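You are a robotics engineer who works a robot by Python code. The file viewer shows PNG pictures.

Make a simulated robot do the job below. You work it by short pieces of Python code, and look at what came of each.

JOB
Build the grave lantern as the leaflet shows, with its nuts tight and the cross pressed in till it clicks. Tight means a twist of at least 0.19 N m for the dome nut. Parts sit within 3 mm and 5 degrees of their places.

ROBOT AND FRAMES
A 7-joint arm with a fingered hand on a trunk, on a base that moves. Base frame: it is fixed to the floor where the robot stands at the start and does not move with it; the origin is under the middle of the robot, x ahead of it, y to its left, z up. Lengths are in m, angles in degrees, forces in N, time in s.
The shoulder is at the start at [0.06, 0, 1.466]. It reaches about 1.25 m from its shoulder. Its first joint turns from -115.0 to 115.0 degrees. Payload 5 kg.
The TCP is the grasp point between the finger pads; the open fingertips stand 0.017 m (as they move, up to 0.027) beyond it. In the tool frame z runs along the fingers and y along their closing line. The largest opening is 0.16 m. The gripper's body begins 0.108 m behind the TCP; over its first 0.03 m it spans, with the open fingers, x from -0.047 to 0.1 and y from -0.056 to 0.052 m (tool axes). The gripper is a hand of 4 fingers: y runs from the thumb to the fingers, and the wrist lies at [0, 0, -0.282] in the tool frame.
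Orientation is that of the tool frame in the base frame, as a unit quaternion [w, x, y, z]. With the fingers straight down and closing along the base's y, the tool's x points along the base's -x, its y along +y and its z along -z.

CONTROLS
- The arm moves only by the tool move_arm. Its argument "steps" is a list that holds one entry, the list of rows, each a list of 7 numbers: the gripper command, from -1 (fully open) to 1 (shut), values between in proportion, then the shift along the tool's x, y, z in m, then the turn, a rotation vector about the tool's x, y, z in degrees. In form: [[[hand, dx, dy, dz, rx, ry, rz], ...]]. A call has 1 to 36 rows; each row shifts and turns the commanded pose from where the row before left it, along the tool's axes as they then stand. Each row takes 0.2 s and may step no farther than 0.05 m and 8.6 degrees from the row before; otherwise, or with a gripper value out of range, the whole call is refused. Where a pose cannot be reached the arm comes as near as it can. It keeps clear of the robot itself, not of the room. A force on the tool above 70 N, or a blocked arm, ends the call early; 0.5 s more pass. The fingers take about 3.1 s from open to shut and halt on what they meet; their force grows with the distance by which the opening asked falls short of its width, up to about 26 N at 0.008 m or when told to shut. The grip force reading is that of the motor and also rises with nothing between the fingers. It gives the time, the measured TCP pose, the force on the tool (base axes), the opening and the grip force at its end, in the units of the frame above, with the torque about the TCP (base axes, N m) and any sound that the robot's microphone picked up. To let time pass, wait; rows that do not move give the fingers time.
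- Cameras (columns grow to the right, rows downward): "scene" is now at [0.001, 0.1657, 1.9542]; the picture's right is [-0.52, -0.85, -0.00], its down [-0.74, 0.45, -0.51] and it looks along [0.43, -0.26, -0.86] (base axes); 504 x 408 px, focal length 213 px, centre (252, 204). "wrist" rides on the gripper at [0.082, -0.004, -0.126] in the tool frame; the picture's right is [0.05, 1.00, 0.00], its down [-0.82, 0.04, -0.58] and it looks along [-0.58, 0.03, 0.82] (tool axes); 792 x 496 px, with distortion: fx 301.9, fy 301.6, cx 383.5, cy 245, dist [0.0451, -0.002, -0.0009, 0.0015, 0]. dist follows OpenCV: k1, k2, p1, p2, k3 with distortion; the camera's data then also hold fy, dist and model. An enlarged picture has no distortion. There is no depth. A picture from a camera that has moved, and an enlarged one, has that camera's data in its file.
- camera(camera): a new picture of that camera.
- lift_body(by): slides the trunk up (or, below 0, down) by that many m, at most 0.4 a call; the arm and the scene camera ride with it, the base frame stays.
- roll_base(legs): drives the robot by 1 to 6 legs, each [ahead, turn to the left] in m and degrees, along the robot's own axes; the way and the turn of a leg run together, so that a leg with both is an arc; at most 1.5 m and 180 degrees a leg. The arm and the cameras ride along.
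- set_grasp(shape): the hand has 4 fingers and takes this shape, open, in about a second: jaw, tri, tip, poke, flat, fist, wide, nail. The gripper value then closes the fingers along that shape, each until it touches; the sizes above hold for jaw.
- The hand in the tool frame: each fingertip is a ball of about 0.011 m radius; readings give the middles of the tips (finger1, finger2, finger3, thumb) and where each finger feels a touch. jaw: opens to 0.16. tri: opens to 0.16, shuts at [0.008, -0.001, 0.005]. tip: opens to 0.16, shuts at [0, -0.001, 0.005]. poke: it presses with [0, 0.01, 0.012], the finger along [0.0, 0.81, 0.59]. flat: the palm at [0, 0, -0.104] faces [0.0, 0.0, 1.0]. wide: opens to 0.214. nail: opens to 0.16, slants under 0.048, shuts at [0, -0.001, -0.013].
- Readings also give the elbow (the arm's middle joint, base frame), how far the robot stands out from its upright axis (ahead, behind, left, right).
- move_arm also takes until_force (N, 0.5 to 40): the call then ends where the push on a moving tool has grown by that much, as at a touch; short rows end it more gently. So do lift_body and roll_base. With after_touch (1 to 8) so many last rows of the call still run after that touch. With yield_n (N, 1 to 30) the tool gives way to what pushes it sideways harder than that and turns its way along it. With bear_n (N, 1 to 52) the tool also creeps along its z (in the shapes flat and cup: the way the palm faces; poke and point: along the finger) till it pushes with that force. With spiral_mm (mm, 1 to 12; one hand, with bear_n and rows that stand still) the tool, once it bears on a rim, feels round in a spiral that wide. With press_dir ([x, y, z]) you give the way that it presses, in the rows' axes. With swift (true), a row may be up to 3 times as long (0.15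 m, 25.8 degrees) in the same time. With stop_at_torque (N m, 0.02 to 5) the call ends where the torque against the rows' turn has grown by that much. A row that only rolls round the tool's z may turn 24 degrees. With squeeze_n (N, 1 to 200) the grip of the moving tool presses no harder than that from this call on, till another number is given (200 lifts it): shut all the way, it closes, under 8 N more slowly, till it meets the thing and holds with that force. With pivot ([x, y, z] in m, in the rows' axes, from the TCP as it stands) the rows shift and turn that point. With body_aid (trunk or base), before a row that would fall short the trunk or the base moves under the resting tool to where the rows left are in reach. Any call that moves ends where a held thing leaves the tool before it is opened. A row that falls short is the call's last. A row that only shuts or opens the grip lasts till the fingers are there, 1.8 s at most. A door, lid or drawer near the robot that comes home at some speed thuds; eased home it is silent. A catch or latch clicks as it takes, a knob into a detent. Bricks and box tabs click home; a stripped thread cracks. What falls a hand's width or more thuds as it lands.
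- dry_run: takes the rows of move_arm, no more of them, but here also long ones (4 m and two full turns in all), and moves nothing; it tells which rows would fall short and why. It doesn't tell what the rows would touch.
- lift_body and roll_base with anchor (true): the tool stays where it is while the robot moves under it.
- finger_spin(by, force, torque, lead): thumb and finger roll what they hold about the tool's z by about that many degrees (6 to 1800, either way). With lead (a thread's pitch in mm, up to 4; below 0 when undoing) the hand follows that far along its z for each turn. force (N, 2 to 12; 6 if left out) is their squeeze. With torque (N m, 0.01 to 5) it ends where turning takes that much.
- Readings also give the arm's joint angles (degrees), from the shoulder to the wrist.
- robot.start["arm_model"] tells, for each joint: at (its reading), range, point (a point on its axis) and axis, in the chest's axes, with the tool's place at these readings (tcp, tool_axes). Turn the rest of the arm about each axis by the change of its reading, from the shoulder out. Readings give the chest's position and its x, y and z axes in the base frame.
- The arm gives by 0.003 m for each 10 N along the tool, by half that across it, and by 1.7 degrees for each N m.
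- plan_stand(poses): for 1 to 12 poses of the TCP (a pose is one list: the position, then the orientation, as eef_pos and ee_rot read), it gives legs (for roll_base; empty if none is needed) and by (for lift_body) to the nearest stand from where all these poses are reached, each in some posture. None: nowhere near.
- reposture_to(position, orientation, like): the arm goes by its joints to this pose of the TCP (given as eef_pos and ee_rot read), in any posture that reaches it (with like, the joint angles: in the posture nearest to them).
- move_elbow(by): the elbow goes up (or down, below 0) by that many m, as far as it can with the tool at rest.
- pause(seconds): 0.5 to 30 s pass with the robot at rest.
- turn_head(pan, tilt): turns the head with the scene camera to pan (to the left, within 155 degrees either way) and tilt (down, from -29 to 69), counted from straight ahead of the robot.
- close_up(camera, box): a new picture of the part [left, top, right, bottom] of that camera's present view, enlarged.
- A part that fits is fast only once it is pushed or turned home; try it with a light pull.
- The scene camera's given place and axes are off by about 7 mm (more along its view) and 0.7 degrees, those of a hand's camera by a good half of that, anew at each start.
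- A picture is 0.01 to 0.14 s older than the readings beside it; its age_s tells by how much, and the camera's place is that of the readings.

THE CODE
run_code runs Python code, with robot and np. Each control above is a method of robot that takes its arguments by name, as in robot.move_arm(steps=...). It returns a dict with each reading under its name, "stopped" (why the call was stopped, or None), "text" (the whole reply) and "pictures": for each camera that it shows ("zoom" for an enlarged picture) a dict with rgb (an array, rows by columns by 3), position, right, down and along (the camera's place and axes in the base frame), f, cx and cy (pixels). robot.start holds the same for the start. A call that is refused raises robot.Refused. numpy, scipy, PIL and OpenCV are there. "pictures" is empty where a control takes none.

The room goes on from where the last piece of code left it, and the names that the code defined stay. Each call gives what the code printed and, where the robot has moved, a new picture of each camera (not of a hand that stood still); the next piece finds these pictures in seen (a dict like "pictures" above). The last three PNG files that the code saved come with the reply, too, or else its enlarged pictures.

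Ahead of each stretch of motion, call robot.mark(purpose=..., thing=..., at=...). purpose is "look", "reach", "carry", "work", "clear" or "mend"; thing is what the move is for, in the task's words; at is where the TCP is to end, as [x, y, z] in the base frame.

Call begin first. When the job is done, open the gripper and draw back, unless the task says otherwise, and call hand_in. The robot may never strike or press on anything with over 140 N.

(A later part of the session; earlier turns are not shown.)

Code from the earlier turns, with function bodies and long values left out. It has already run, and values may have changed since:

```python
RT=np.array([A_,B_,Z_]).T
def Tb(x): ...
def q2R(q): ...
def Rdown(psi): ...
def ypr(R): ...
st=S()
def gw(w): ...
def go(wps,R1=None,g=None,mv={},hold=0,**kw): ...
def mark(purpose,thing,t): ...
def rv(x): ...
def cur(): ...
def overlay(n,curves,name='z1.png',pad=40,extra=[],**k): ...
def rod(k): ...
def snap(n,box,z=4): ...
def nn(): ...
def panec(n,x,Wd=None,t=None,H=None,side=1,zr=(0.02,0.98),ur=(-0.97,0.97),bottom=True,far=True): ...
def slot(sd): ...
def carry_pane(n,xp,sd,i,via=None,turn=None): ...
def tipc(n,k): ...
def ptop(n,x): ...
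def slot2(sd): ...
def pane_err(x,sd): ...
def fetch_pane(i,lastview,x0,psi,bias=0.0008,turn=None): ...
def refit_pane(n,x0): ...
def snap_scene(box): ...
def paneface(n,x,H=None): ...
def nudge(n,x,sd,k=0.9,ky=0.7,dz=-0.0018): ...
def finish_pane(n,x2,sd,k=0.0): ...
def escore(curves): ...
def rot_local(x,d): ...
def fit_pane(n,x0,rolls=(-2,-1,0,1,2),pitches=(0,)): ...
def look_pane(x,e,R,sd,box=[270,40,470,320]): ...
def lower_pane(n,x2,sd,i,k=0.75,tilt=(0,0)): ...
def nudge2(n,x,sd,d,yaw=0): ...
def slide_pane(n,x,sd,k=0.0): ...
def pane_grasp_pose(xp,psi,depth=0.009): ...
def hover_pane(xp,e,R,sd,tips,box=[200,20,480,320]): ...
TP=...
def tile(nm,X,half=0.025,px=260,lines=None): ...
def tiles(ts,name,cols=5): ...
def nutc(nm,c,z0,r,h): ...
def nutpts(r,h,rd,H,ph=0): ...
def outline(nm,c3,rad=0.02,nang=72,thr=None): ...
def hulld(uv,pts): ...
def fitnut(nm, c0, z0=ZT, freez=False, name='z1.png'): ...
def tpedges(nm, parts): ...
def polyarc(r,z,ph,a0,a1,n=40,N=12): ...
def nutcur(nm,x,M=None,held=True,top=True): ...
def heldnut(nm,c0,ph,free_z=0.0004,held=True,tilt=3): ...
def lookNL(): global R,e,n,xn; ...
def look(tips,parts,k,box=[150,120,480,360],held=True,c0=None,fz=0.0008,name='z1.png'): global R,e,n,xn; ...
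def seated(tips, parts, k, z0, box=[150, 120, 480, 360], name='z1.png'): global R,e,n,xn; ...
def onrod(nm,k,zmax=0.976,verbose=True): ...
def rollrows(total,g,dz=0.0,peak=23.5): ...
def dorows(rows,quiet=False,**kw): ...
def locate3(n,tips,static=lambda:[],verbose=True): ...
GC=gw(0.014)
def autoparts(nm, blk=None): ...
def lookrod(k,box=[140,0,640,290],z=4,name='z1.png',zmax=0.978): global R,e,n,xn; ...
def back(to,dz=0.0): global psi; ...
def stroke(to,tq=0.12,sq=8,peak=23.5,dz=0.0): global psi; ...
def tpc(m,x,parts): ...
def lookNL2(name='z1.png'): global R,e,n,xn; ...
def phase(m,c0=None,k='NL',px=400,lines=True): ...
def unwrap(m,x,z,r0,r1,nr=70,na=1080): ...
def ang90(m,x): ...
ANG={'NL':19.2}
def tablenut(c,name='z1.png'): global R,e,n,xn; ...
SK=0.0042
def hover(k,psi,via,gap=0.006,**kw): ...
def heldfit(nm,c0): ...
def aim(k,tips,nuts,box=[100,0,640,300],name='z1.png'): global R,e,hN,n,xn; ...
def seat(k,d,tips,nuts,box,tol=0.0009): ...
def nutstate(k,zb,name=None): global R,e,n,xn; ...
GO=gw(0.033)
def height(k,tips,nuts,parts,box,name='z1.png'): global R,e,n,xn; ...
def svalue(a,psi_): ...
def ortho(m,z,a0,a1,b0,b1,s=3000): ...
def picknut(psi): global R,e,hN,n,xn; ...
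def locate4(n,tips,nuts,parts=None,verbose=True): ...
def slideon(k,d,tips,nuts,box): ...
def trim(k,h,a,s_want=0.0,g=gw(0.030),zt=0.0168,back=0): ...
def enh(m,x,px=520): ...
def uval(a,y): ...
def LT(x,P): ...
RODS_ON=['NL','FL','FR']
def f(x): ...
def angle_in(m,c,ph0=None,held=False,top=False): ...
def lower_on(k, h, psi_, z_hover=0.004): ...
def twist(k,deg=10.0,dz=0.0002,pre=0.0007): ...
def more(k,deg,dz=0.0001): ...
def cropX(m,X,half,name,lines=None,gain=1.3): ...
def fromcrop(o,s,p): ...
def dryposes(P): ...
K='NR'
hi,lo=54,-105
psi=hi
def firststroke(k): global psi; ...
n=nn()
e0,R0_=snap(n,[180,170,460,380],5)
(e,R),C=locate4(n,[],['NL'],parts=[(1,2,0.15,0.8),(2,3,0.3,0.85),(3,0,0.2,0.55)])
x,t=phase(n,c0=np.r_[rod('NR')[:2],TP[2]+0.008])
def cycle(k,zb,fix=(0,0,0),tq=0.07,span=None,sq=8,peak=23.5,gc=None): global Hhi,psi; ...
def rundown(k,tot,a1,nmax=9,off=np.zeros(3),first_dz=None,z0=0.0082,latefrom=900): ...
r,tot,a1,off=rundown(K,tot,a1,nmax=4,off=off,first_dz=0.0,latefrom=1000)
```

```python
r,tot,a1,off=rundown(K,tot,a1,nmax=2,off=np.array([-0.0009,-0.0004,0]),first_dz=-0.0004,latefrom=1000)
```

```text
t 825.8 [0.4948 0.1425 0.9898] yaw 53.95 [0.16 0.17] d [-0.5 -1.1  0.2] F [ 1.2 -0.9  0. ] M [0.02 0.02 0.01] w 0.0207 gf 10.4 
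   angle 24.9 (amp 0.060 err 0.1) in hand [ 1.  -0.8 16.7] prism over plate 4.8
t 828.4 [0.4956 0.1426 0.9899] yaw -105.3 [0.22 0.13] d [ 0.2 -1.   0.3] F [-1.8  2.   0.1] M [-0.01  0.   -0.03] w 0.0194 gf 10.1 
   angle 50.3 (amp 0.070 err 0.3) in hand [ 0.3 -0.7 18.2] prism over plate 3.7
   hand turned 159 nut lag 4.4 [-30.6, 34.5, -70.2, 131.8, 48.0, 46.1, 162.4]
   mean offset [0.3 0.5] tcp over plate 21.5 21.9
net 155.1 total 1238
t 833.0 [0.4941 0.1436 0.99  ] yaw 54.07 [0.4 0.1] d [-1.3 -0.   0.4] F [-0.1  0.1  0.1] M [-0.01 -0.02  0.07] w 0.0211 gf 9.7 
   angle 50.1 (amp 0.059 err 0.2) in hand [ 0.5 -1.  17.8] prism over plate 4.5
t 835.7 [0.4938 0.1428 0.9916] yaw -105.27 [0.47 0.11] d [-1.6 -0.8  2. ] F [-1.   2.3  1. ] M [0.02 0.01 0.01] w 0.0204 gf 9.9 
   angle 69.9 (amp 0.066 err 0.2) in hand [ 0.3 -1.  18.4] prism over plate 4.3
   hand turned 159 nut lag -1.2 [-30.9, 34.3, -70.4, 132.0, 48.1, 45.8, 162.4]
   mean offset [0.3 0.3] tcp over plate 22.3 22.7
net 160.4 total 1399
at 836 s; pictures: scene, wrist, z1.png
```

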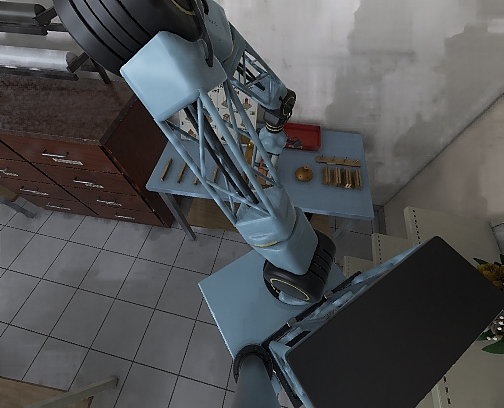

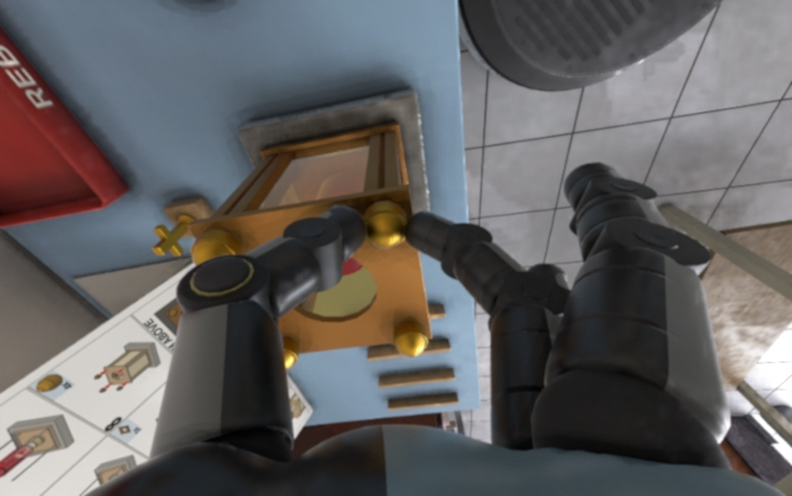

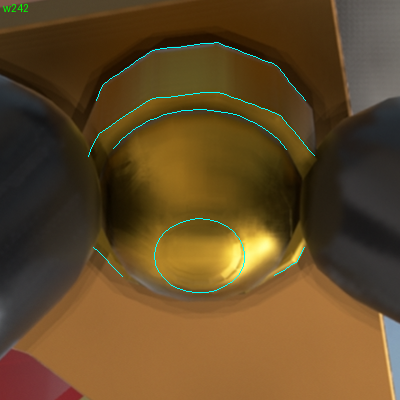

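```python
hi=47
r=dorows([[GO,0,0,0,0,0,0]]+rollrows(psi-hi,GO)+[[GO,0,0,0.0006,0,0,0]]); psi=hi
a0,h0=nutstate(K,SK,'z2.png'); print('u',uval(a0,ypr(RT@R)[0]),(e[2]-TP[2])*1000)
```

```text
t 838.8 [0.4963 0.1425 0.9898] yaw 47.51 [0.16 0.16] d [ 0.9 -1.2  0.8] F [ 0.3 -0.4 -0.6] M [-0.02  0.02  0.01] w 0.0344 gf 0.1 
   angle 69.8 (amp 0.071 err 0.2) in hand [ 0.  -1.  17.3] prism over plate 5.0
u 22.650000000000006 22.32192516404585
at 839 s; pictures: scene, wrist, z2.png
```

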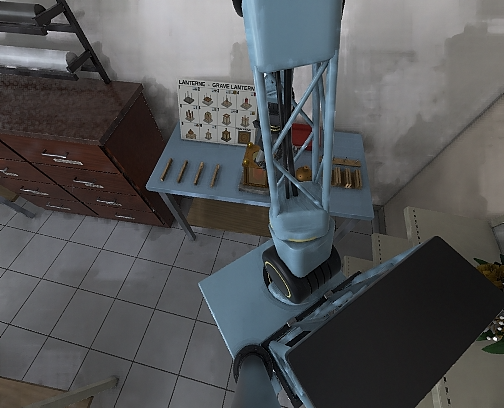

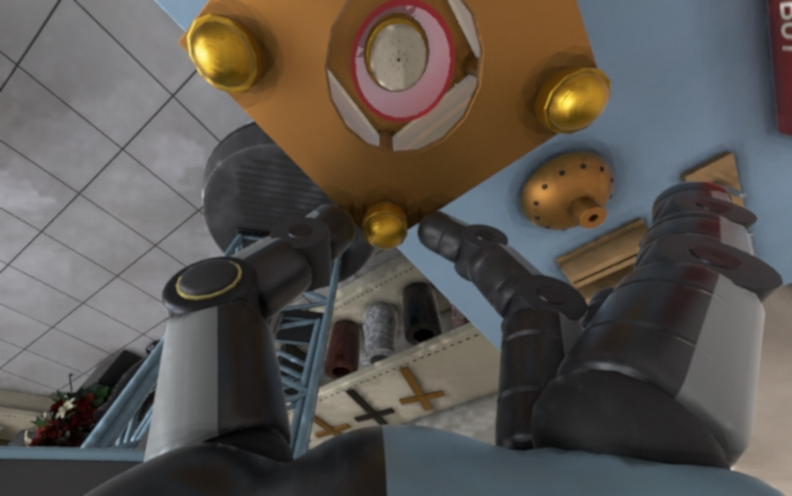

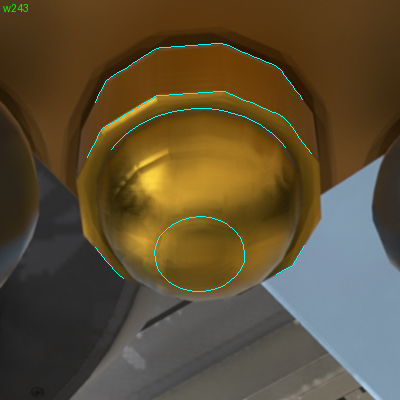

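```python
r=dorows([[1,0,0,0,0,0,0]],squeeze_n=12)
r=dorows(rollrows(psi-lo,1.0,dz=0.0004,peak=8),stop_at_torque=0.07)
print(r['stopped'],r['moment'],r['joint angles'])
a1,h1=nutstate(K,SK,'z1.png'); y=ypr(RT@R)[0]; psi=y; print('psi',y,'u',uval(a1,y),'turned',47.5-y,(a0-a1)%90,(e[2]-TP[2])*1000)
```

```text
t 840.5 [0.4962 0.1423 0.9898] yaw 47.17 [0.33 0.32] d [ 0.8 -1.3  0.8] F [0.1 0.7 0.6] M [0.04 0.   0.01] w 0.0196 gf 12.0 
t 845.3 [0.4955 0.1423 0.9892] yaw -103.6 [0.53 0.21] d [ 0.1 -1.3  0.6] F [-1.7 -1.8  1.1] M [-0.03 -0.01  0.08] w 0.0189 gf 11.3 STOP stopped in row 20: the torque grew by the amount asked; the commanded 
stopped in row 20: the torque grew by the amount asked; the commanded pose is now the measured one [-0.03, 0.01, 0.08] [-30.7, 34.0, -69.9, 132.1, 47.8, 45.4, 160.9]
   angle 15.6 (amp 0.073 err 0.1) in hand [ 0.1 -0.5 18.5] prism over plate 3.8
psi -103.54 u 15.859999999999985 turned 151.04000000000002 54.199999999999996 22.25157006876044
at 845 s; pictures: scene, wrist, z1.png
```

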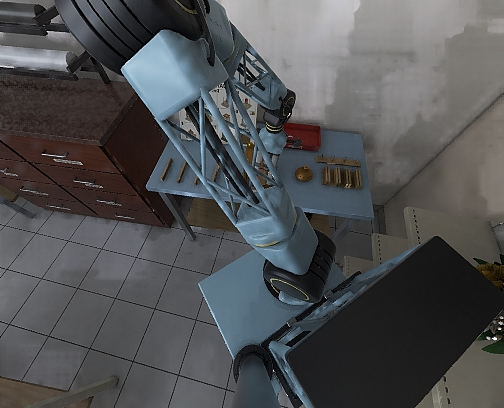

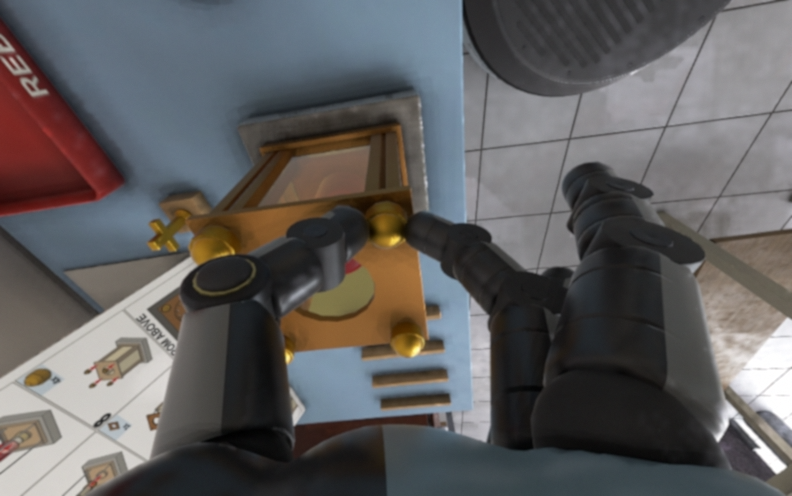

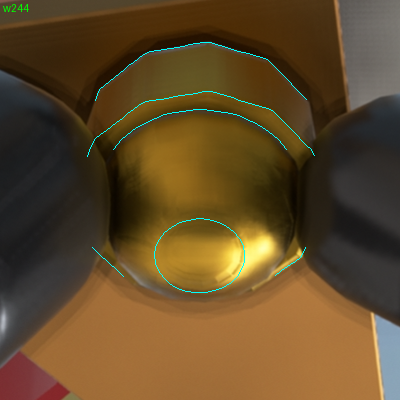

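```python
r=dorows([[1,0,0,0.0007,0,0,0]]*2)
a,h=nutstate(K,SK,'z1.png'); print('u',uval(a,ypr(RT@R)[0]),(e[2]-TP[2])*1000, r['fingertips'], r.get('touch'))
```

```text
t 845.8 [0.4955 0.1422 0.989 ] yaw -103.6 [0.63 0.15] d [-0.  -0.1  1.2] F [ 0.2 -0.5  3.1] M [-0.   -0.03  0.07] w 0.0189 gf 11.6 
   angle 15.5 (amp 0.070 err 0.3) in hand [ 0.  -0.5 18.4] prism over plate 3.7
u 15.95999999999998 22.10067844973662 [[0.0299, 0.0939, 0.0055], [-0.0005, 0.0193, 0.006], [-0.03, 0.1026, 0.0014], [0.0003, -0.0212, 0.0029]] [None, [-0.0018, 0.0119, 0.006], None, [0.0006, -0.0121, 0.0055]]
at 846 s; pictures: scene, wrist, z1.png
```

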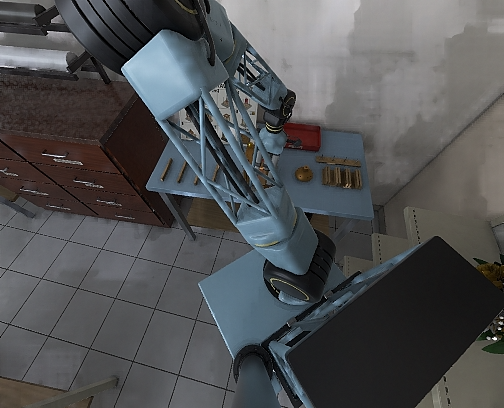

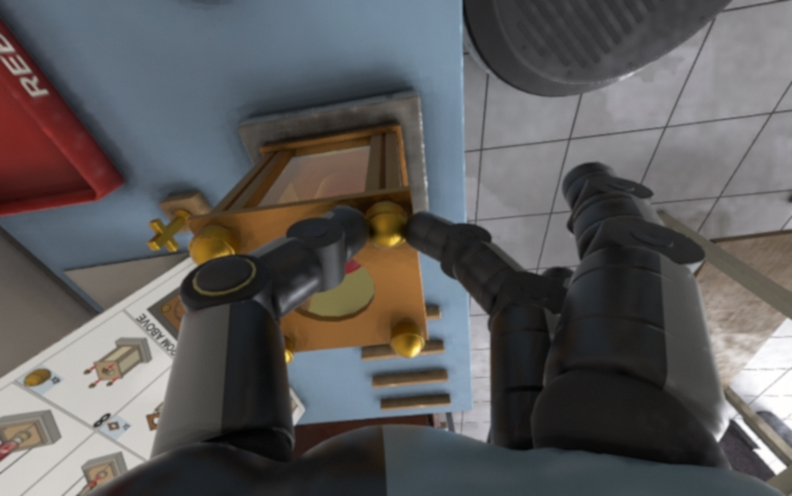

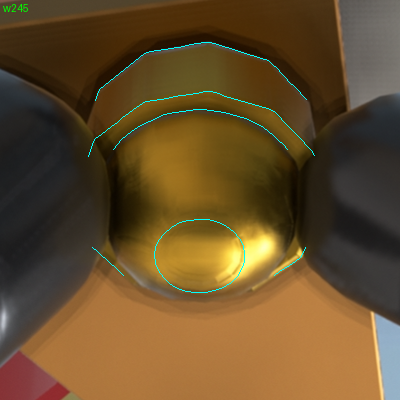

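```python
r2,a,h=twist(K,6.0,dz=0.0001,pre=0)
```

```text
t 846.5 [0.4957 0.1421 0.989 ] yaw -103.6 [0.73 0.09] d [ 0.1 -0.2  1.2] F [ 0.4 -0.   4.1] M [-0.03 -0.07  0.13] w 0.0188 gf 26.1 
t 847.3 [0.4957 0.1423 0.989 ] yaw -109.47 [ 0.76 -0.11] d [ 0.1 -0.   1.4] F [-2.1 -0.9  3.9] M [-0.03 -0.04  0.18] w 0.0188 gf 26.2 
[-0.05, -0.01, 0.18] [-0.0005, 0.0193, 0.006] [-0.0003, -0.0201, 0.0028]
steady [-0.07, -0.01, 0.14] [-2.5781 -0.5658  3.62  ] 26.5
   angle 10.7 (amp 0.072 err 0.0) in hand [ 0.  -0.1 18.4] prism over plate 3.2
   u 14.9
at 848 s; pictures: scene, wrist, z1.png
```

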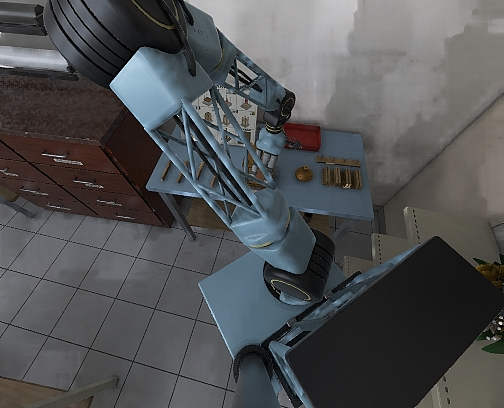

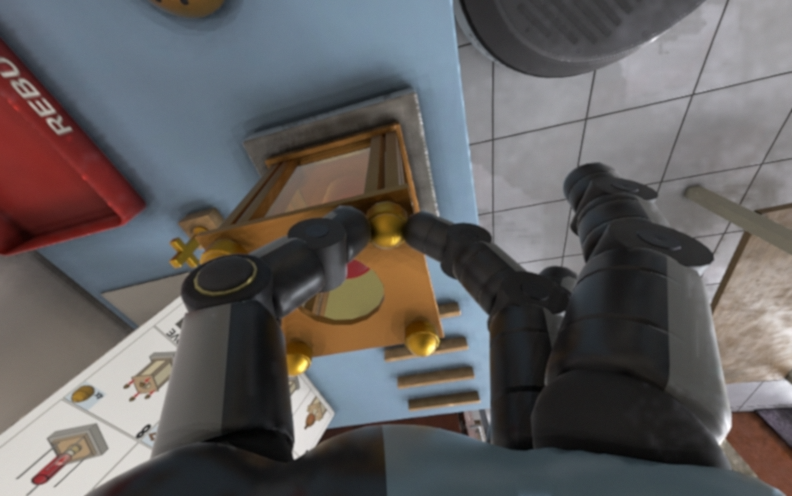

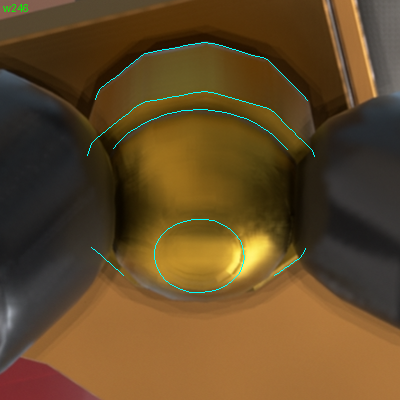

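```python
r2,a,h=more(K,6.0); print(r2['joint angles'])
```

```text
t 848.4 [0.4958 0.1423 0.9888] yaw -115.36 [ 0.59 -0.17] d [ 0.3 -0.   1.3] F [-1.9 -0.8  5.9] M [-0.09 -0.01  0.24] w 0.0188 gf 25.8 
steady [-0.09, -0.01, 0.27] [-0.9339 -0.3221  5.51  ] 25.9
   angle 5.5 (amp 0.070 err 0.0) in hand [ 0.1 -0.2 18.2] prism over plate 3.5
   u 14.1 [-0.0005, 0.0193, 0.006] [-0.0003, -0.0201, 0.0028]
[-34.2, 41.4, -76.7, 132.0, 55.2, 51.6, 166.2]
at 849 s; pictures: scene, wrist, z1.png
```

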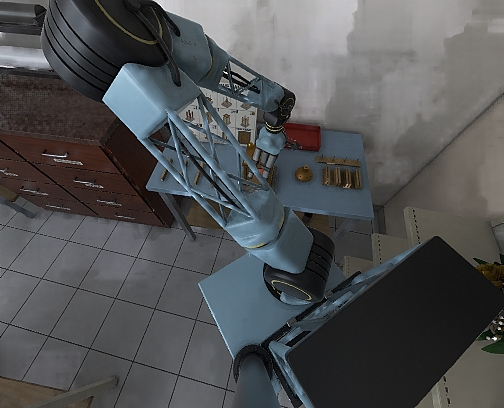

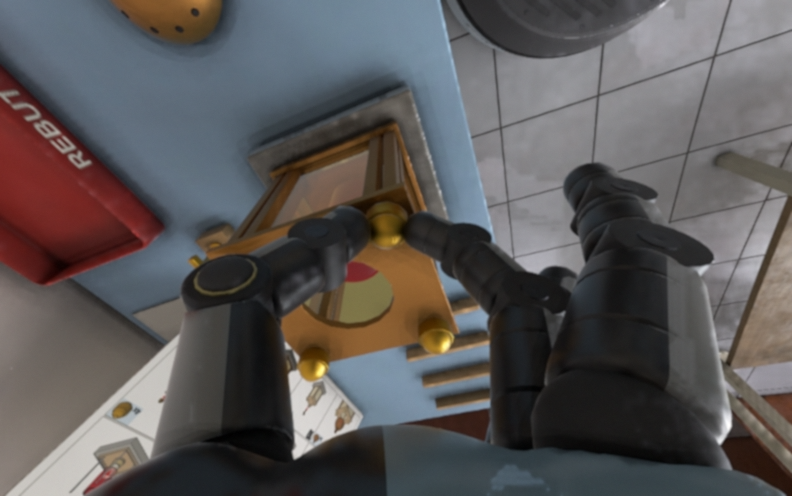

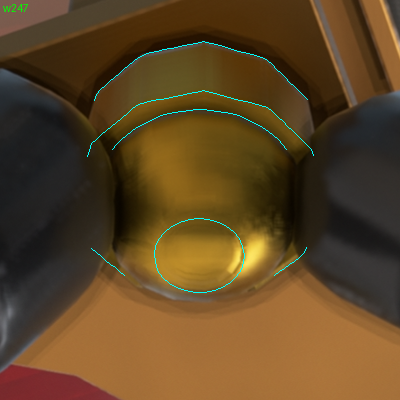

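```python
r2,a,h=more(K,2.5,dz=0); print(r2['joint angles'], r2.get('sound'))
```

```text
t 849.6 [0.4957 0.1423 0.9891] yaw -117.92 [ 0.77 -0.32] d [ 0.1 -0.   1.6] F [ 0.5 -2.   3.2] M [-0.03 -0.08  0.22] w 0.0188 gf 25.7 
steady [-0.06, 0.02, 0.25] [ 0.0614 -1.3528  3.36  ] 26.4
   angle 3.5 (amp 0.069 err 0.0) in hand [ 0.2 -0.3 18.3] prism over plate 3.9
   u 13.6 [-0.0005, 0.0193, 0.006] [-0.0003, -0.0201, 0.0028]
[-35.1, 43.5, -78.4, 132.2, 57.1, 53.2, 167.1] None
at 850 s; pictures: scene, wrist, z1.png
```

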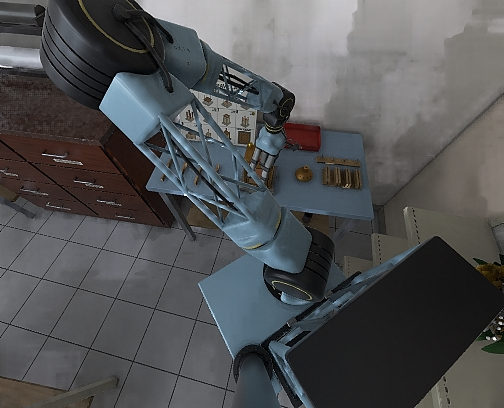

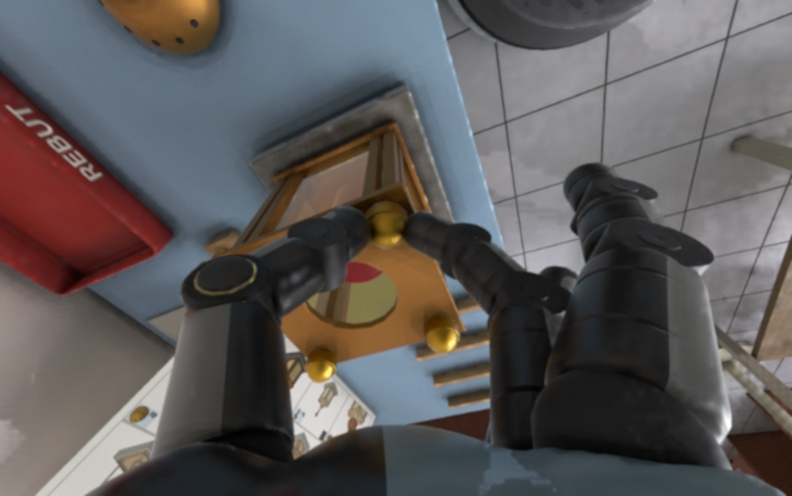

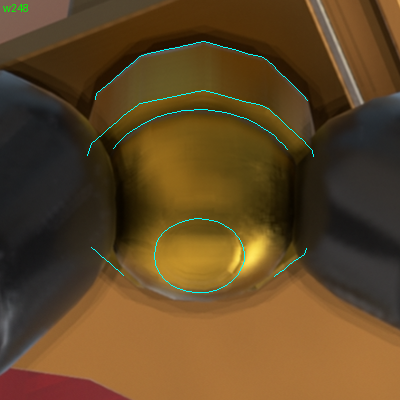

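```python
r2,a,h=more(K,3.0,dz=0); print(r2['joint angles'], r2.get('sound'))
```

```text
t 850.8 [0.4955 0.1422 0.9894] yaw -121.07 [ 0.57 -0.03] d [-0.  -0.1  1.9] F [-0.2  0.7  5. ] M [-0.03 -0.04  0.29] w 0.0188 gf 25.6 
steady [-0.08, -0.01, 0.27] [-1.415 -0.482  3.5  ] 25.9
   angle 1.3 (amp 0.070 err 0.1) in hand [ 0.2 -0.4 18.3] prism over plate 3.5
   u 12.7 [-0.0005, 0.0193, 0.006] [0.0, -0.0208, 0.0025]
[-35.6, 45.8, -80.2, 132.0, 58.7, 55.8, 168.6] None
at 851 s; pictures: scene, wrist, z1.png
```

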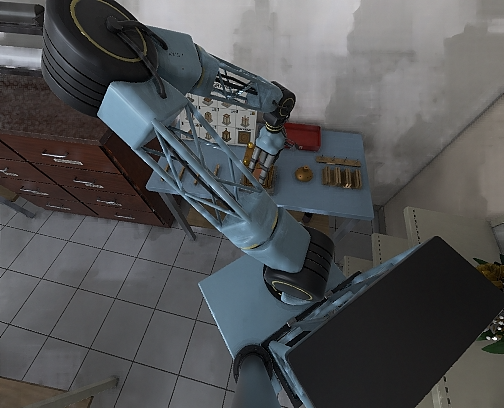

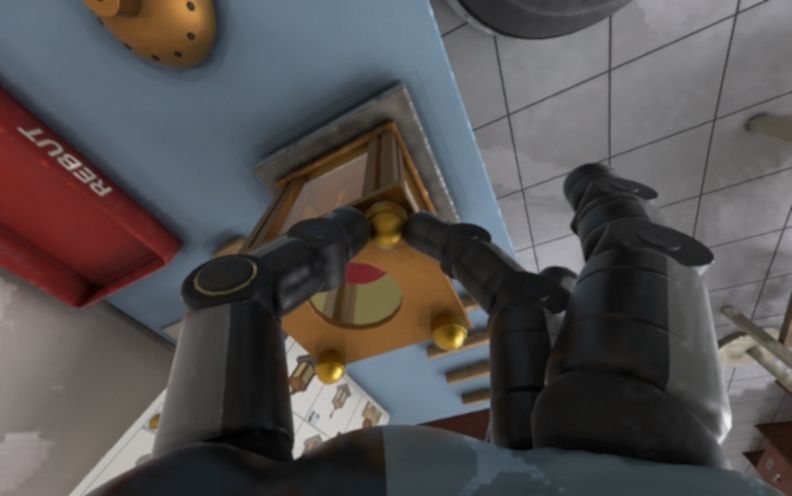

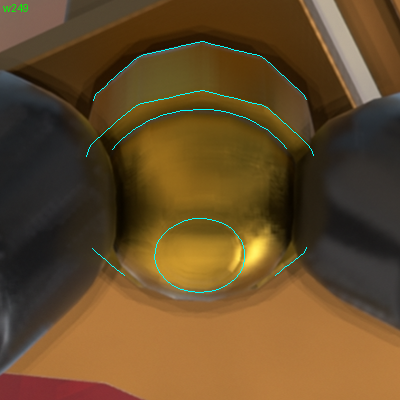

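```python
mark('clear','dome nut',cur()+[0,0,0.03])
r=dorows([[gw(0.036),0,0,0,0,0,0]])
a,h=nutstate('NR',SK); ANG['NR']=a; RODS_ON.append('NR')
K='NL'; T=rod(K); psi=-94.1
tgt=np.r_[T[:2],TP[2]+0.0215]
mark('reach','dome nut',tgt)
p0=cur()
r=go([np.r_[p0[:2],TP[2]+0.062],np.r_[T[:2],TP[2]+0.062],tgt+[0,0,0.024]],Rdown(psi),blend=[0.018,0.012],rspan=(0.25,0.85),v=0.02)
a,h=nutstate(K,SK,'z1.png'); print('u',uval(a,ypr(RT@R)[0]),(e[2]-TP[2])*1000)
```

```text
t 853.0 [0.4954 0.1417 0.9884] yaw -121.43 [0.4  0.11] d [-0.1 -0.6  0.9] F [ 0.2  0.3 -0.5] M [-0.01  0.03  0.01] w 0.0376 gf 0.1 
   angle 2.5 (amp 0.066 err 0.1) in hand [ 0.6 -0.5 16.3] prism over plate 4.5
t 855.4 [0.4987 0.2435 1.0137] yaw -94.42 [ 0.1  -0.31] d [-0.4 -0.4  0.3] F [0.5 0.  0. ] M [-0.04  0.02  0.04] w 0.0372 gf 0.1 
   angle 22.8 (amp 0.076 err 0.0) in hand [ 1.3  0.3 42.8] prism over plate 3.8
u 17.75999999999999 46.64785255361803
at 855 s; pictures: scene, wrist, z1.png
```

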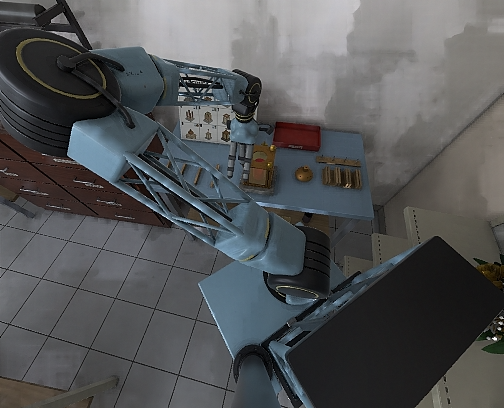

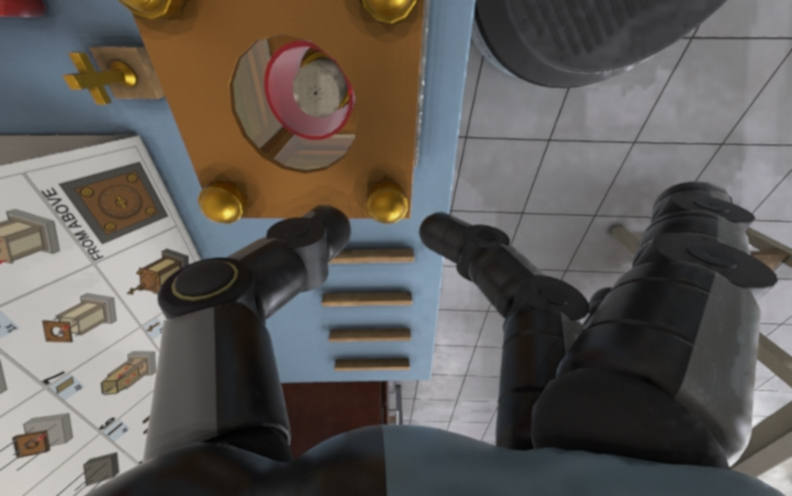

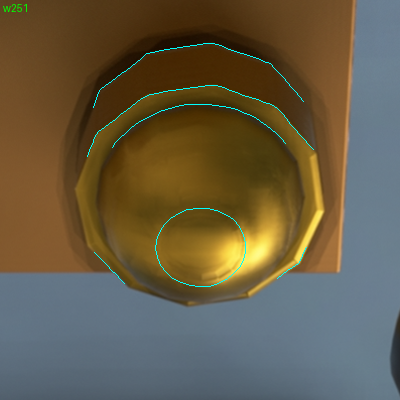

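```python
def lower_on(k,h,psi_,z_hover=0.004,zt=0.0174):
    H=np.array([0.0002,-0.0007,zt])
    d=R@(h-H); p=cur()+d
    r=go([p+[0,0,z_hover]],Rdown(psi_),gw(0.031),v=0.01,ease=False)
    a,h=nutstate(k,SK); d=R@(h-H); lat=d[:2]*0.7*(np.hypot(*d[:2])>0.0005)
    if d[2]<-0.0006:
        p=cur()+[lat[0],lat[1],d[2]*0.5]
        r=go([p,p+[0,0,d[2]*0.5-0.0002]],v=0.0012,ease=False,blend=0.0003)
        a,h=nutstate(k,SK,'z1.png')
    print('   u',round(uval(a,ypr(RT@R)[0]),1),'Fz',st.last['contact_force'][2]); return a,h
nNLtop=n
psi=-92.2
a,h=lower_on(K,h,psi)
```

```text
t 856.5 [0.4982 0.2446 0.9929] yaw -92.68 [ 0.   -0.26] d [0.1 2.  0.9] F [-0.2 -0.1  0.6] M [ 0.02 -0.02  0.02] w 0.0295 gf 0.0 
   angle 22.6 (amp 0.068 err 0.2) in hand [ 1.3 -0.4 21.2] prism over plate 4.3
t 857.8 [0.4981 0.2434 0.9883] yaw -92.72 [ 0.1  -0.31] d [0.3 1.6 0.3] F [ 0.3  0.1 -0.1] M [-0.04  0.02 -0.01] w 0.0301 gf 0.1 
   angle 22.7 (amp 0.070 err 0.1) in hand [ 0.2 -0.2 17.1] prism over plate 3.8
   u 19.6 Fz -0.1
at 858 s; pictures: scene, wrist, z1.png
```

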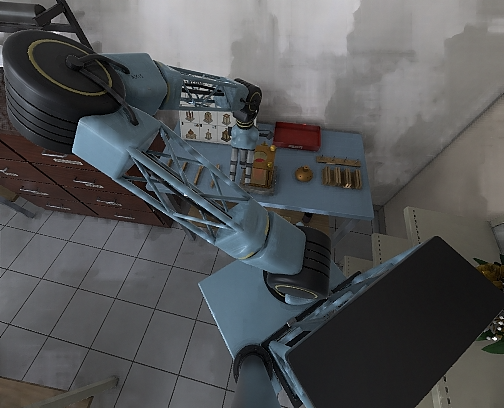

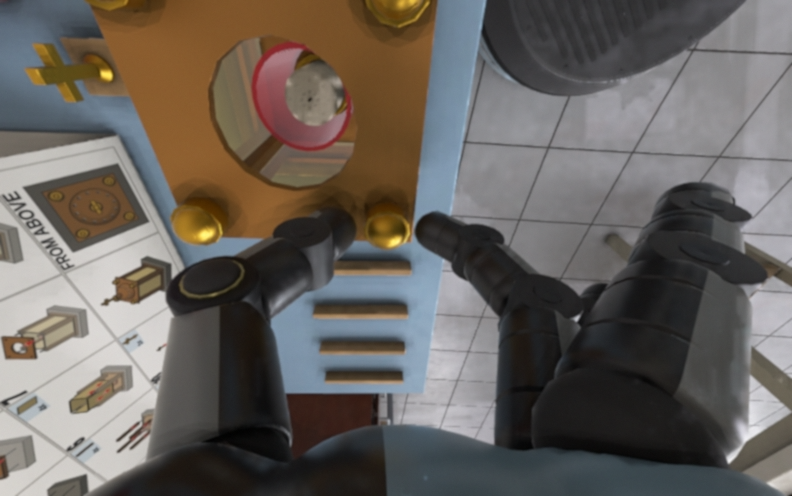

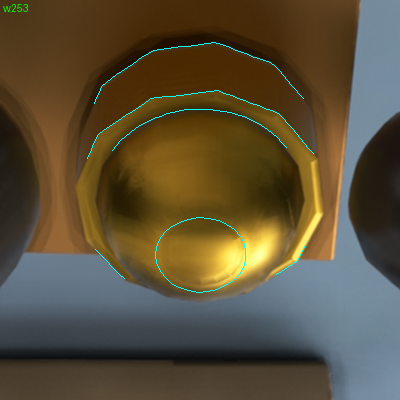

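```python
mark('work','dome nut',cur())
r2,a,h=twist(K,12.0,dz=0.0008,pre=0); print(r2.get('touch'))
```

```text
t 859.0 [0.4976 0.2433 0.9881] yaw -92.47 [-0.05 -0.36] d [-0.3  1.5  0.1] F [-1.4 -0.3  0.9] M [-0.   -0.06  0.  ] w 0.0151 gf 26.6 
t 860.0 [0.497  0.2428 0.9927] yaw -104.32 [ 0.04 -0.16] d [-0.8  1.   6.3] F [-4.8  0.7 14. ] M [0.04 0.12 0.2 ] w 0.0151 gf 7.5 
[0.11, 0.06, 0.2] [0.0007, 0.0154, 0.0047] [0.0007, -0.0171, 0.0013]
steady [0.01, 0.02, 0.14] [-3.4295  0.6661 13.45  ] 5.2
   angle 52.0 (amp 0.248 err 2.1) in hand [-0.8 -0.7 21.9] prism over plate 2.6
   u 23.6
[None, [-0.0015, 0.0126, 0.0083], None, [0.0013, -0.0118, 0.007]]
at 860 s; pictures: scene, wrist, z1.png
```

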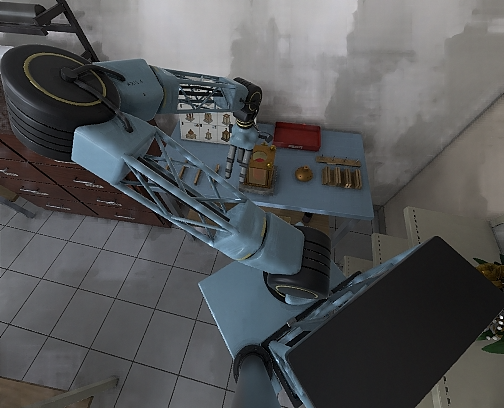

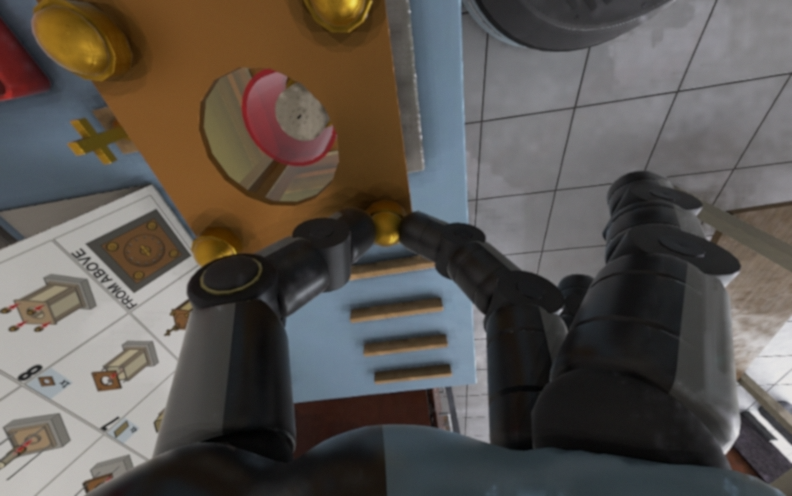

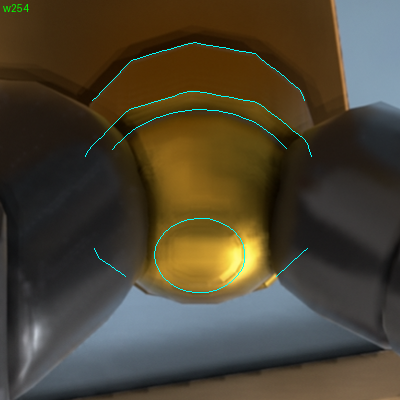

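```python
for L in st.log:
    if L.get('shape')=='tip' and L['time_s']>430 and (L['gripper_force']>20 or abs(L['moment'][2])>0.12):
        p=Tb(np.array(L['eef_pos'])); y=ypr(q2R(L['ee_rot']))[0]
        print(L['time_s'],np.round(p[:2],3),'h',round((p[2]-TP[2])*1000,1),'psi',round(y,1),'w',L['width'],'gf',L['gripper_force'],'Fz',L['contact_force'][2],'Mz',L['moment'][2],L['fingertips'][1],L['fingertips'][3],L.get('touch') and (L['touch'][1],L['touch'][3]))
```

```text
509.3 [0.519 0.241] h 19.9 psi -110.4 w 0.0172 gf 26.2 Fz 2.8 Mz -0.01 [-0.0002, 0.0169, 0.0052] [-0.0001, -0.0169, 0.0021] ([0.0007, 0.0126, 0.0047], [0.002, -0.011, 0.004])
510.5 [0.519 0.242] h 20.3 psi -119.3 w 0.0161 gf 26.1 Fz 3.0 Mz 0.06 [-0.0002, 0.0162, 0.0058] [0.0001, -0.0156, 0.0016] ([0.0013, 0.0113, 0.0064], [0.0023, -0.0113, 0.0039])
511.6 [0.52  0.243] h 20.2 psi -127.9 w 0.0161 gf 25.7 Fz 3.4 Mz 0.24 [0.0003, 0.0156, 0.0049] [0.0001, -0.0156, 0.0016] ([0.0011, 0.0115, 0.0044], [0.0019, -0.0108, 0.0039])
535.3 [0.516 0.239] h 20.9 psi -147.0 w 0.0169 gf 26.1 Fz 0.5 Mz 0.08 [0.0006, 0.0152, 0.0046] [0.0, -0.0194, 0.0028] ([-0.0008, 0.0118, 0.0051], [0.0007, -0.0133, 0.0043])
536.2 [0.515 0.238] h 20.9 psi -154.7 w 0.0168 gf 26.1 Fz 1.9 Mz 0.22 [0.0006, 0.0152, 0.0046] [0.0, -0.0194, 0.0028] ([-0.0012, 0.0108, 0.0064], [0.0003, -0.0126, 0.0059])
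538.3 [0.515 0.238] h 21.2 psi -156.7 w 0.0166 gf 25.9 Fz 4.6 Mz 0.18 [0.0006, 0.0152, 0.0046] [0.0, -0.0194, 0.0028] ([-0.0026, 0.0118, 0.0057], [-0.0008, -0.0123, 0.0057])
626.1 [0.616 0.239] h 19.8 psi 166.0 w 0.0137 gf 26.3 Fz 1.1 Mz 0.08 [0.0003, 0.0155, 0.0056] [0.0004, -0.0183, 0.0035] ([-0.0003, 0.0108, 0.0059], [0.0016, -0.0139, 0.004])
626.9 [0.616 0.239] h 20.3 psi 159.7 w 0.0138 gf 25.9 Fz 0.7 Mz 0.26 [0.0003, 0.0155, 0.0056] [0.0004, -0.0183, 0.0035] ([-0.0008, 0.0112, 0.0059], [0.0007, -0.0134, 0.0048])
721.5 [0.616 0.138] h 20.4 psi -36.4 w 0.0139 gf 25.8 Fz 0.0 Mz -0.07 [-0.0009, 0.016, 0.0048] [0.0003, -0.0166, 0.0028] ([-0.0003, 0.0118, 0.0045], [-0.0011, -0.0111, 0.0056])
728.0 [0.618 0.139] h 20.1 psi -35.3 w 0.0174 gf 26.3 Fz 4.6 Mz -0.01 [-0.0005, 0.0172, 0.004] [0.0006, -0.0157, 0.0029] ([0.0003, 0.0127, 0.0046], [-0.0006, -0.0096, 0.0042])
728.8 [0.618 0.139] h 19.8 psi -41.9 w 0.0174 gf 25.5 Fz 4.7 Mz 0.12 [-0.0005, 0.0172, 0.004] [0.0006, -0.0157, 0.0029] ([0.0005, 0.0128, 0.004], [0.0, -0.0098, 0.0039])
730.2 [0.617 0.138] h 22.6 psi -50.1 w 0.0167 gf 20.9 Fz 10.1 Mz 0.1 [0.0001, 0.0165, 0.0038] [-0.0002, -0.0154, 0.002] ([-0.0016, 0.0134, 0.012], [0.0, -0.0093, 0.0054])
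733.7 [0.621 0.137] h 17.8 psi 0.5 w 0.0307 gf 0.0 Fz -2.3 Mz -0.45 [0.0007, 0.0253, 0.0059] [-0.0006, -0.028, 0.004] None
751.3 [0.597 0.14 ] h 21.8 psi -0.6 w 0.0136 gf 26.4 Fz -0.1 Mz 0.04 [-0.001, 0.0162, 0.0059] [0.0005, -0.0167, 0.0035] ([0.0001, 0.0117, 0.0061], [0.0001, -0.0104, 0.0046])
752.2 [0.596 0.141] h 20.8 psi -10.0 w 0.0132 gf 26.0 Fz 3.9 Mz 0.14 [0.0006, 0.0155, 0.0053] [0.0005, -0.0167, 0.0035] ([0.0003, 0.0123, 0.0054], [0.0015, -0.0112, 0.0054])
753.4 [0.596 0.141] h 21.0 psi -15.8 w 0.0132 gf 26.4 Fz 4.2 Mz 0.26 [0.0002, 0.0156, 0.0064] [0.0005, -0.0167, 0.0035] ([-0.0009, 0.0133, 0.0057], [0.0014, -0.0109, 0.0048])
754.4 [0.595 0.141] h 21.1 psi -19.7 w 0.0132 gf 26.2 Fz 3.9 Mz 0.28 [0.0002, 0.0156, 0.0064] [0.0005, -0.0167, 0.0035] ([-0.0005, 0.0138, 0.0058], [0.0012, -0.0117, 0.0048])
846.5 [0.496 0.142] h 21.1 psi -103.6 w 0.0188 gf 26.1 Fz 4.1 Mz 0.13 [-0.0005, 0.0193, 0.006] [0.0003, -0.0212, 0.0029] ([-0.0006, 0.012, 0.0052], [0.0002, -0.0121, 0.0059])
847.3 [0.496 0.142] h 21.1 psi -109.5 w 0.0188 gf 26.2 Fz 3.9 Mz 0.18 [-0.0005, 0.0193, 0.006] [-0.0003, -0.0201, 0.0028] ([-0.001, 0.0123, 0.0063], [0.0012, -0.0114, 0.0057])
848.4 [0.496 0.142] h 20.9 psi -115.4 w 0.0188 gf 25.8 Fz 5.9 Mz 0.24 [-0.0005, 0.0193, 0.006] [-0.0003, -0.0201, 0.0028] ([-0.0009, 0.0125, 0.0065], [0.0017, -0.0114, 0.0058])
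849.6 [0.496 0.142] h 21.2 psi -117.9 w 0.0188 gf 25.7 Fz 3.2 Mz 0.22 [-0.0005, 0.0193, 0.006] [-0.0003, -0.0201, 0.0028] ([-0.0007, 0.0123, 0.0053], [0.0013, -0.011, 0.0059])
850.8 [0.496 0.142] h 21.5 psi -121.1 w 0.0188 gf 25.6 Fz 5.0 Mz 0.29 [-0.0005, 0.0193, 0.006] [0.0, -0.0208, 0.0025] ([-0.0006, 0.012, 0.0064], [0.0009, -0.0122, 0.007])
859.0 [0.498 0.243] h 20.2 psi -92.5 w 0.0151 gf 26.6 Fz 0.9 Mz 0.0 [0.0, 0.0165, 0.0044] [-0.0002, -0.0182, 0.003] ([0.0006, 0.0104, 0.0054], [0.0, -0.0118, 0.0048])
860.0 [0.497 0.243] h 24.8 psi -104.3 w 0.0151 gf 7.5 Fz 14.0 Mz 0.2 [0.0007, 0.0154, 0.0047] [0.0007, -0.0171, 0.0013] ([-0.0011, 0.0112, 0.0107], [0.0006, -0.0112, 0.006])
at 860 s; pictures: none, as the robot has not moved
```

```python
mark('mend','dome nut',cur()+[0,0,0.004])
r=dorows([[gw(0.031),0,0,-0.004,0,0,0],[gw(0.031),0,0,0,0,0,0],[gw(0.031),0,0,0,0,0,0]])
a,h=nutstate(K,SK,'z1.png'); y=ypr(RT@R)[0]; print('psi',y,'u',uval(a,y),(e[2]-TP[2])*1000)
```

```text
t 861.6 [0.499  0.2435 0.9921] yaw -104.69 [ 0.29 -0.18] d [1.2 1.6 1.7] F [-1.1 -0.1  0.1] M [0.   0.01 0.  ] w 0.0325 gf 0.1 
   angle 22.3 (amp 0.066 err 0.1) in hand [ 0.2  0.3 19.6] prism over plate 4.7
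psi -104.66 u 8.039999999999992 24.25556972816334
at 862 s; pictures: scene, wrist, z1.png
```

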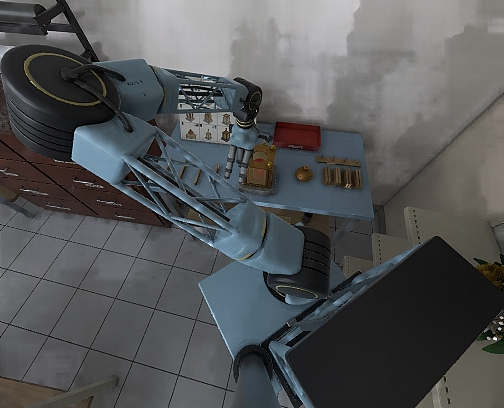

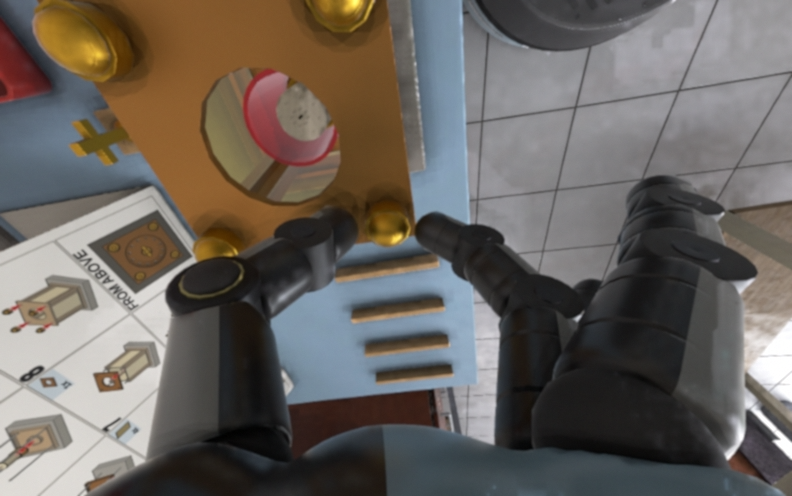

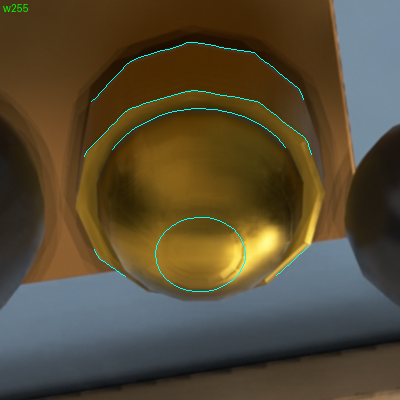

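```python
g=gw(0.031)
r=dorows([[g,0,0,0,0,0,-5.5],[g,0,0,0.0004,0,0,-5.0],[g,0,0,0.0005,0,0,0]])
a,h=nutstate(K,SK,'z1.png'); y=ypr(RT@R)[0]; print('psi',y,'u',uval(a,y),(e[2]-TP[2])*1000)
```

```text
t 862.6 [0.4978 0.2427 0.9915] yaw -93.8 [-0.05 -0.1 ] d [-0.   0.9  2. ] F [-0.4  0.3  0.2] M [ 0.02 -0.01  0.01] w 0.0317 gf 0.1 
   angle 22.6 (amp 0.068 err 0.0) in hand [-0.4 -0.4 18.7] prism over plate 4.1
psi -93.84 u 18.560000000000002 22.764374289387156
at 863 s; pictures: scene, wrist, z1.png
```

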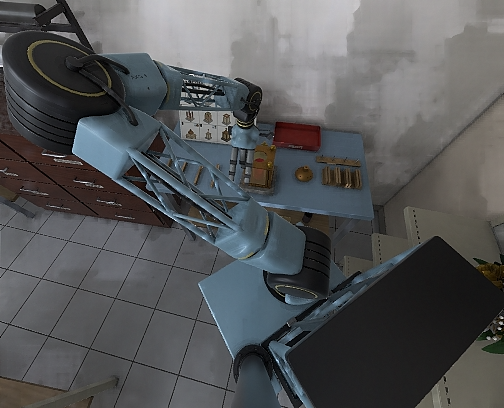

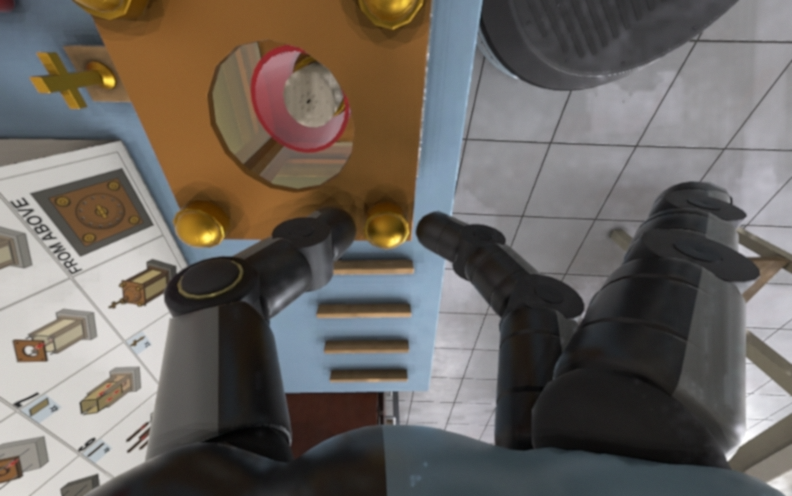

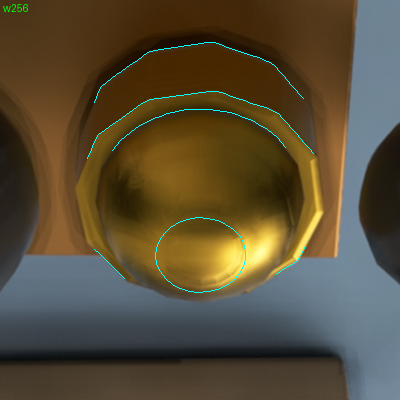

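```python
mark('work','dome nut',cur())
r=dorows([[g,0,0,0.0008,0,0,0],[1,0,0,0,0,0,0]],squeeze_n=12)
a,h=nutstate(K,SK,'z1.png'); y=ypr(RT@R)[0]; print('psi',y,'u',uval(a,y),(e[2]-TP[2])*1000,r['fingertips'],r.get('touch'))
if h[2]<0.0188 and r['width']>0.0175:
    r=dorows([[1,0,0,0.0006,0,0,0]]*2)
    r2,a,h=twist(K,8.0,dz=0.0001,pre=0); print(r2.get('touch'))
```

```text
t 864.3 [0.498  0.2428 0.9886] yaw -93.95 [-0.05 -0.1 ] d [ 0.1  1.  -0.1] F [-1.7  0.6  0. ] M [-0.02  0.02 -0.02] w 0.0195 gf 12.1 
   angle 22.4 (amp 0.073 err 0.2) in hand [-0.3 -0.8 17.5] prism over plate 3.5
psi -93.92 u 18.67999999999998 20.931907232157656 [[0.0303, 0.1122, -0.005], [-0.0009, 0.019, 0.0062], [-0.0299, 0.1121, -0.005], [0.0001, -0.0215, 0.003]] [None, [-0.0017, 0.0106, 0.0063], None, [0.0009, -0.0121, 0.0052]]
t 864.9 [0.498  0.2428 0.9885] yaw -93.95 [-0.05 -0.1 ] d [0.1 1.  1. ] F [-1.2 -0.2  1. ] M [0.01 0.01 0.02] w 0.0195 gf 12.4 
t 865.6 [0.4977 0.2429 0.9885] yaw -93.95 [ 0.05 -0.15] d [-0.1  1.1  1. ] F [-0.8 -0.8  0.5] M [-0.03 -0.05  0.05] w 0.0185 gf 26.2 
t 866.5 [0.4978 0.243  0.9883] yaw -101.43 [ 0.24 -0.27] d [-0.   1.2  1. ] F [-1.1  0.5  2.7] M [-0.05 -0.    0.35] w 0.0191 gf 25.8 
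[-0.04, 0.03, 0.35] [-0.0002, 0.0195, 0.0069] [0.0002, -0.0214, 0.0033]
steady [-0.01, -0.02, 0.39] [-0.8369  1.0605  2.5   ] 26.0
   angle 21.8 (amp 0.066 err 0.1) in hand [-0.3 -0.7 17.3] prism over plate 3.4
   u 11.8
[None, [-0.0012, 0.0122, 0.0063], None, [0.0013, -0.0123, 0.0049]]
at 867 s; pictures: scene, wrist, z1.png
```

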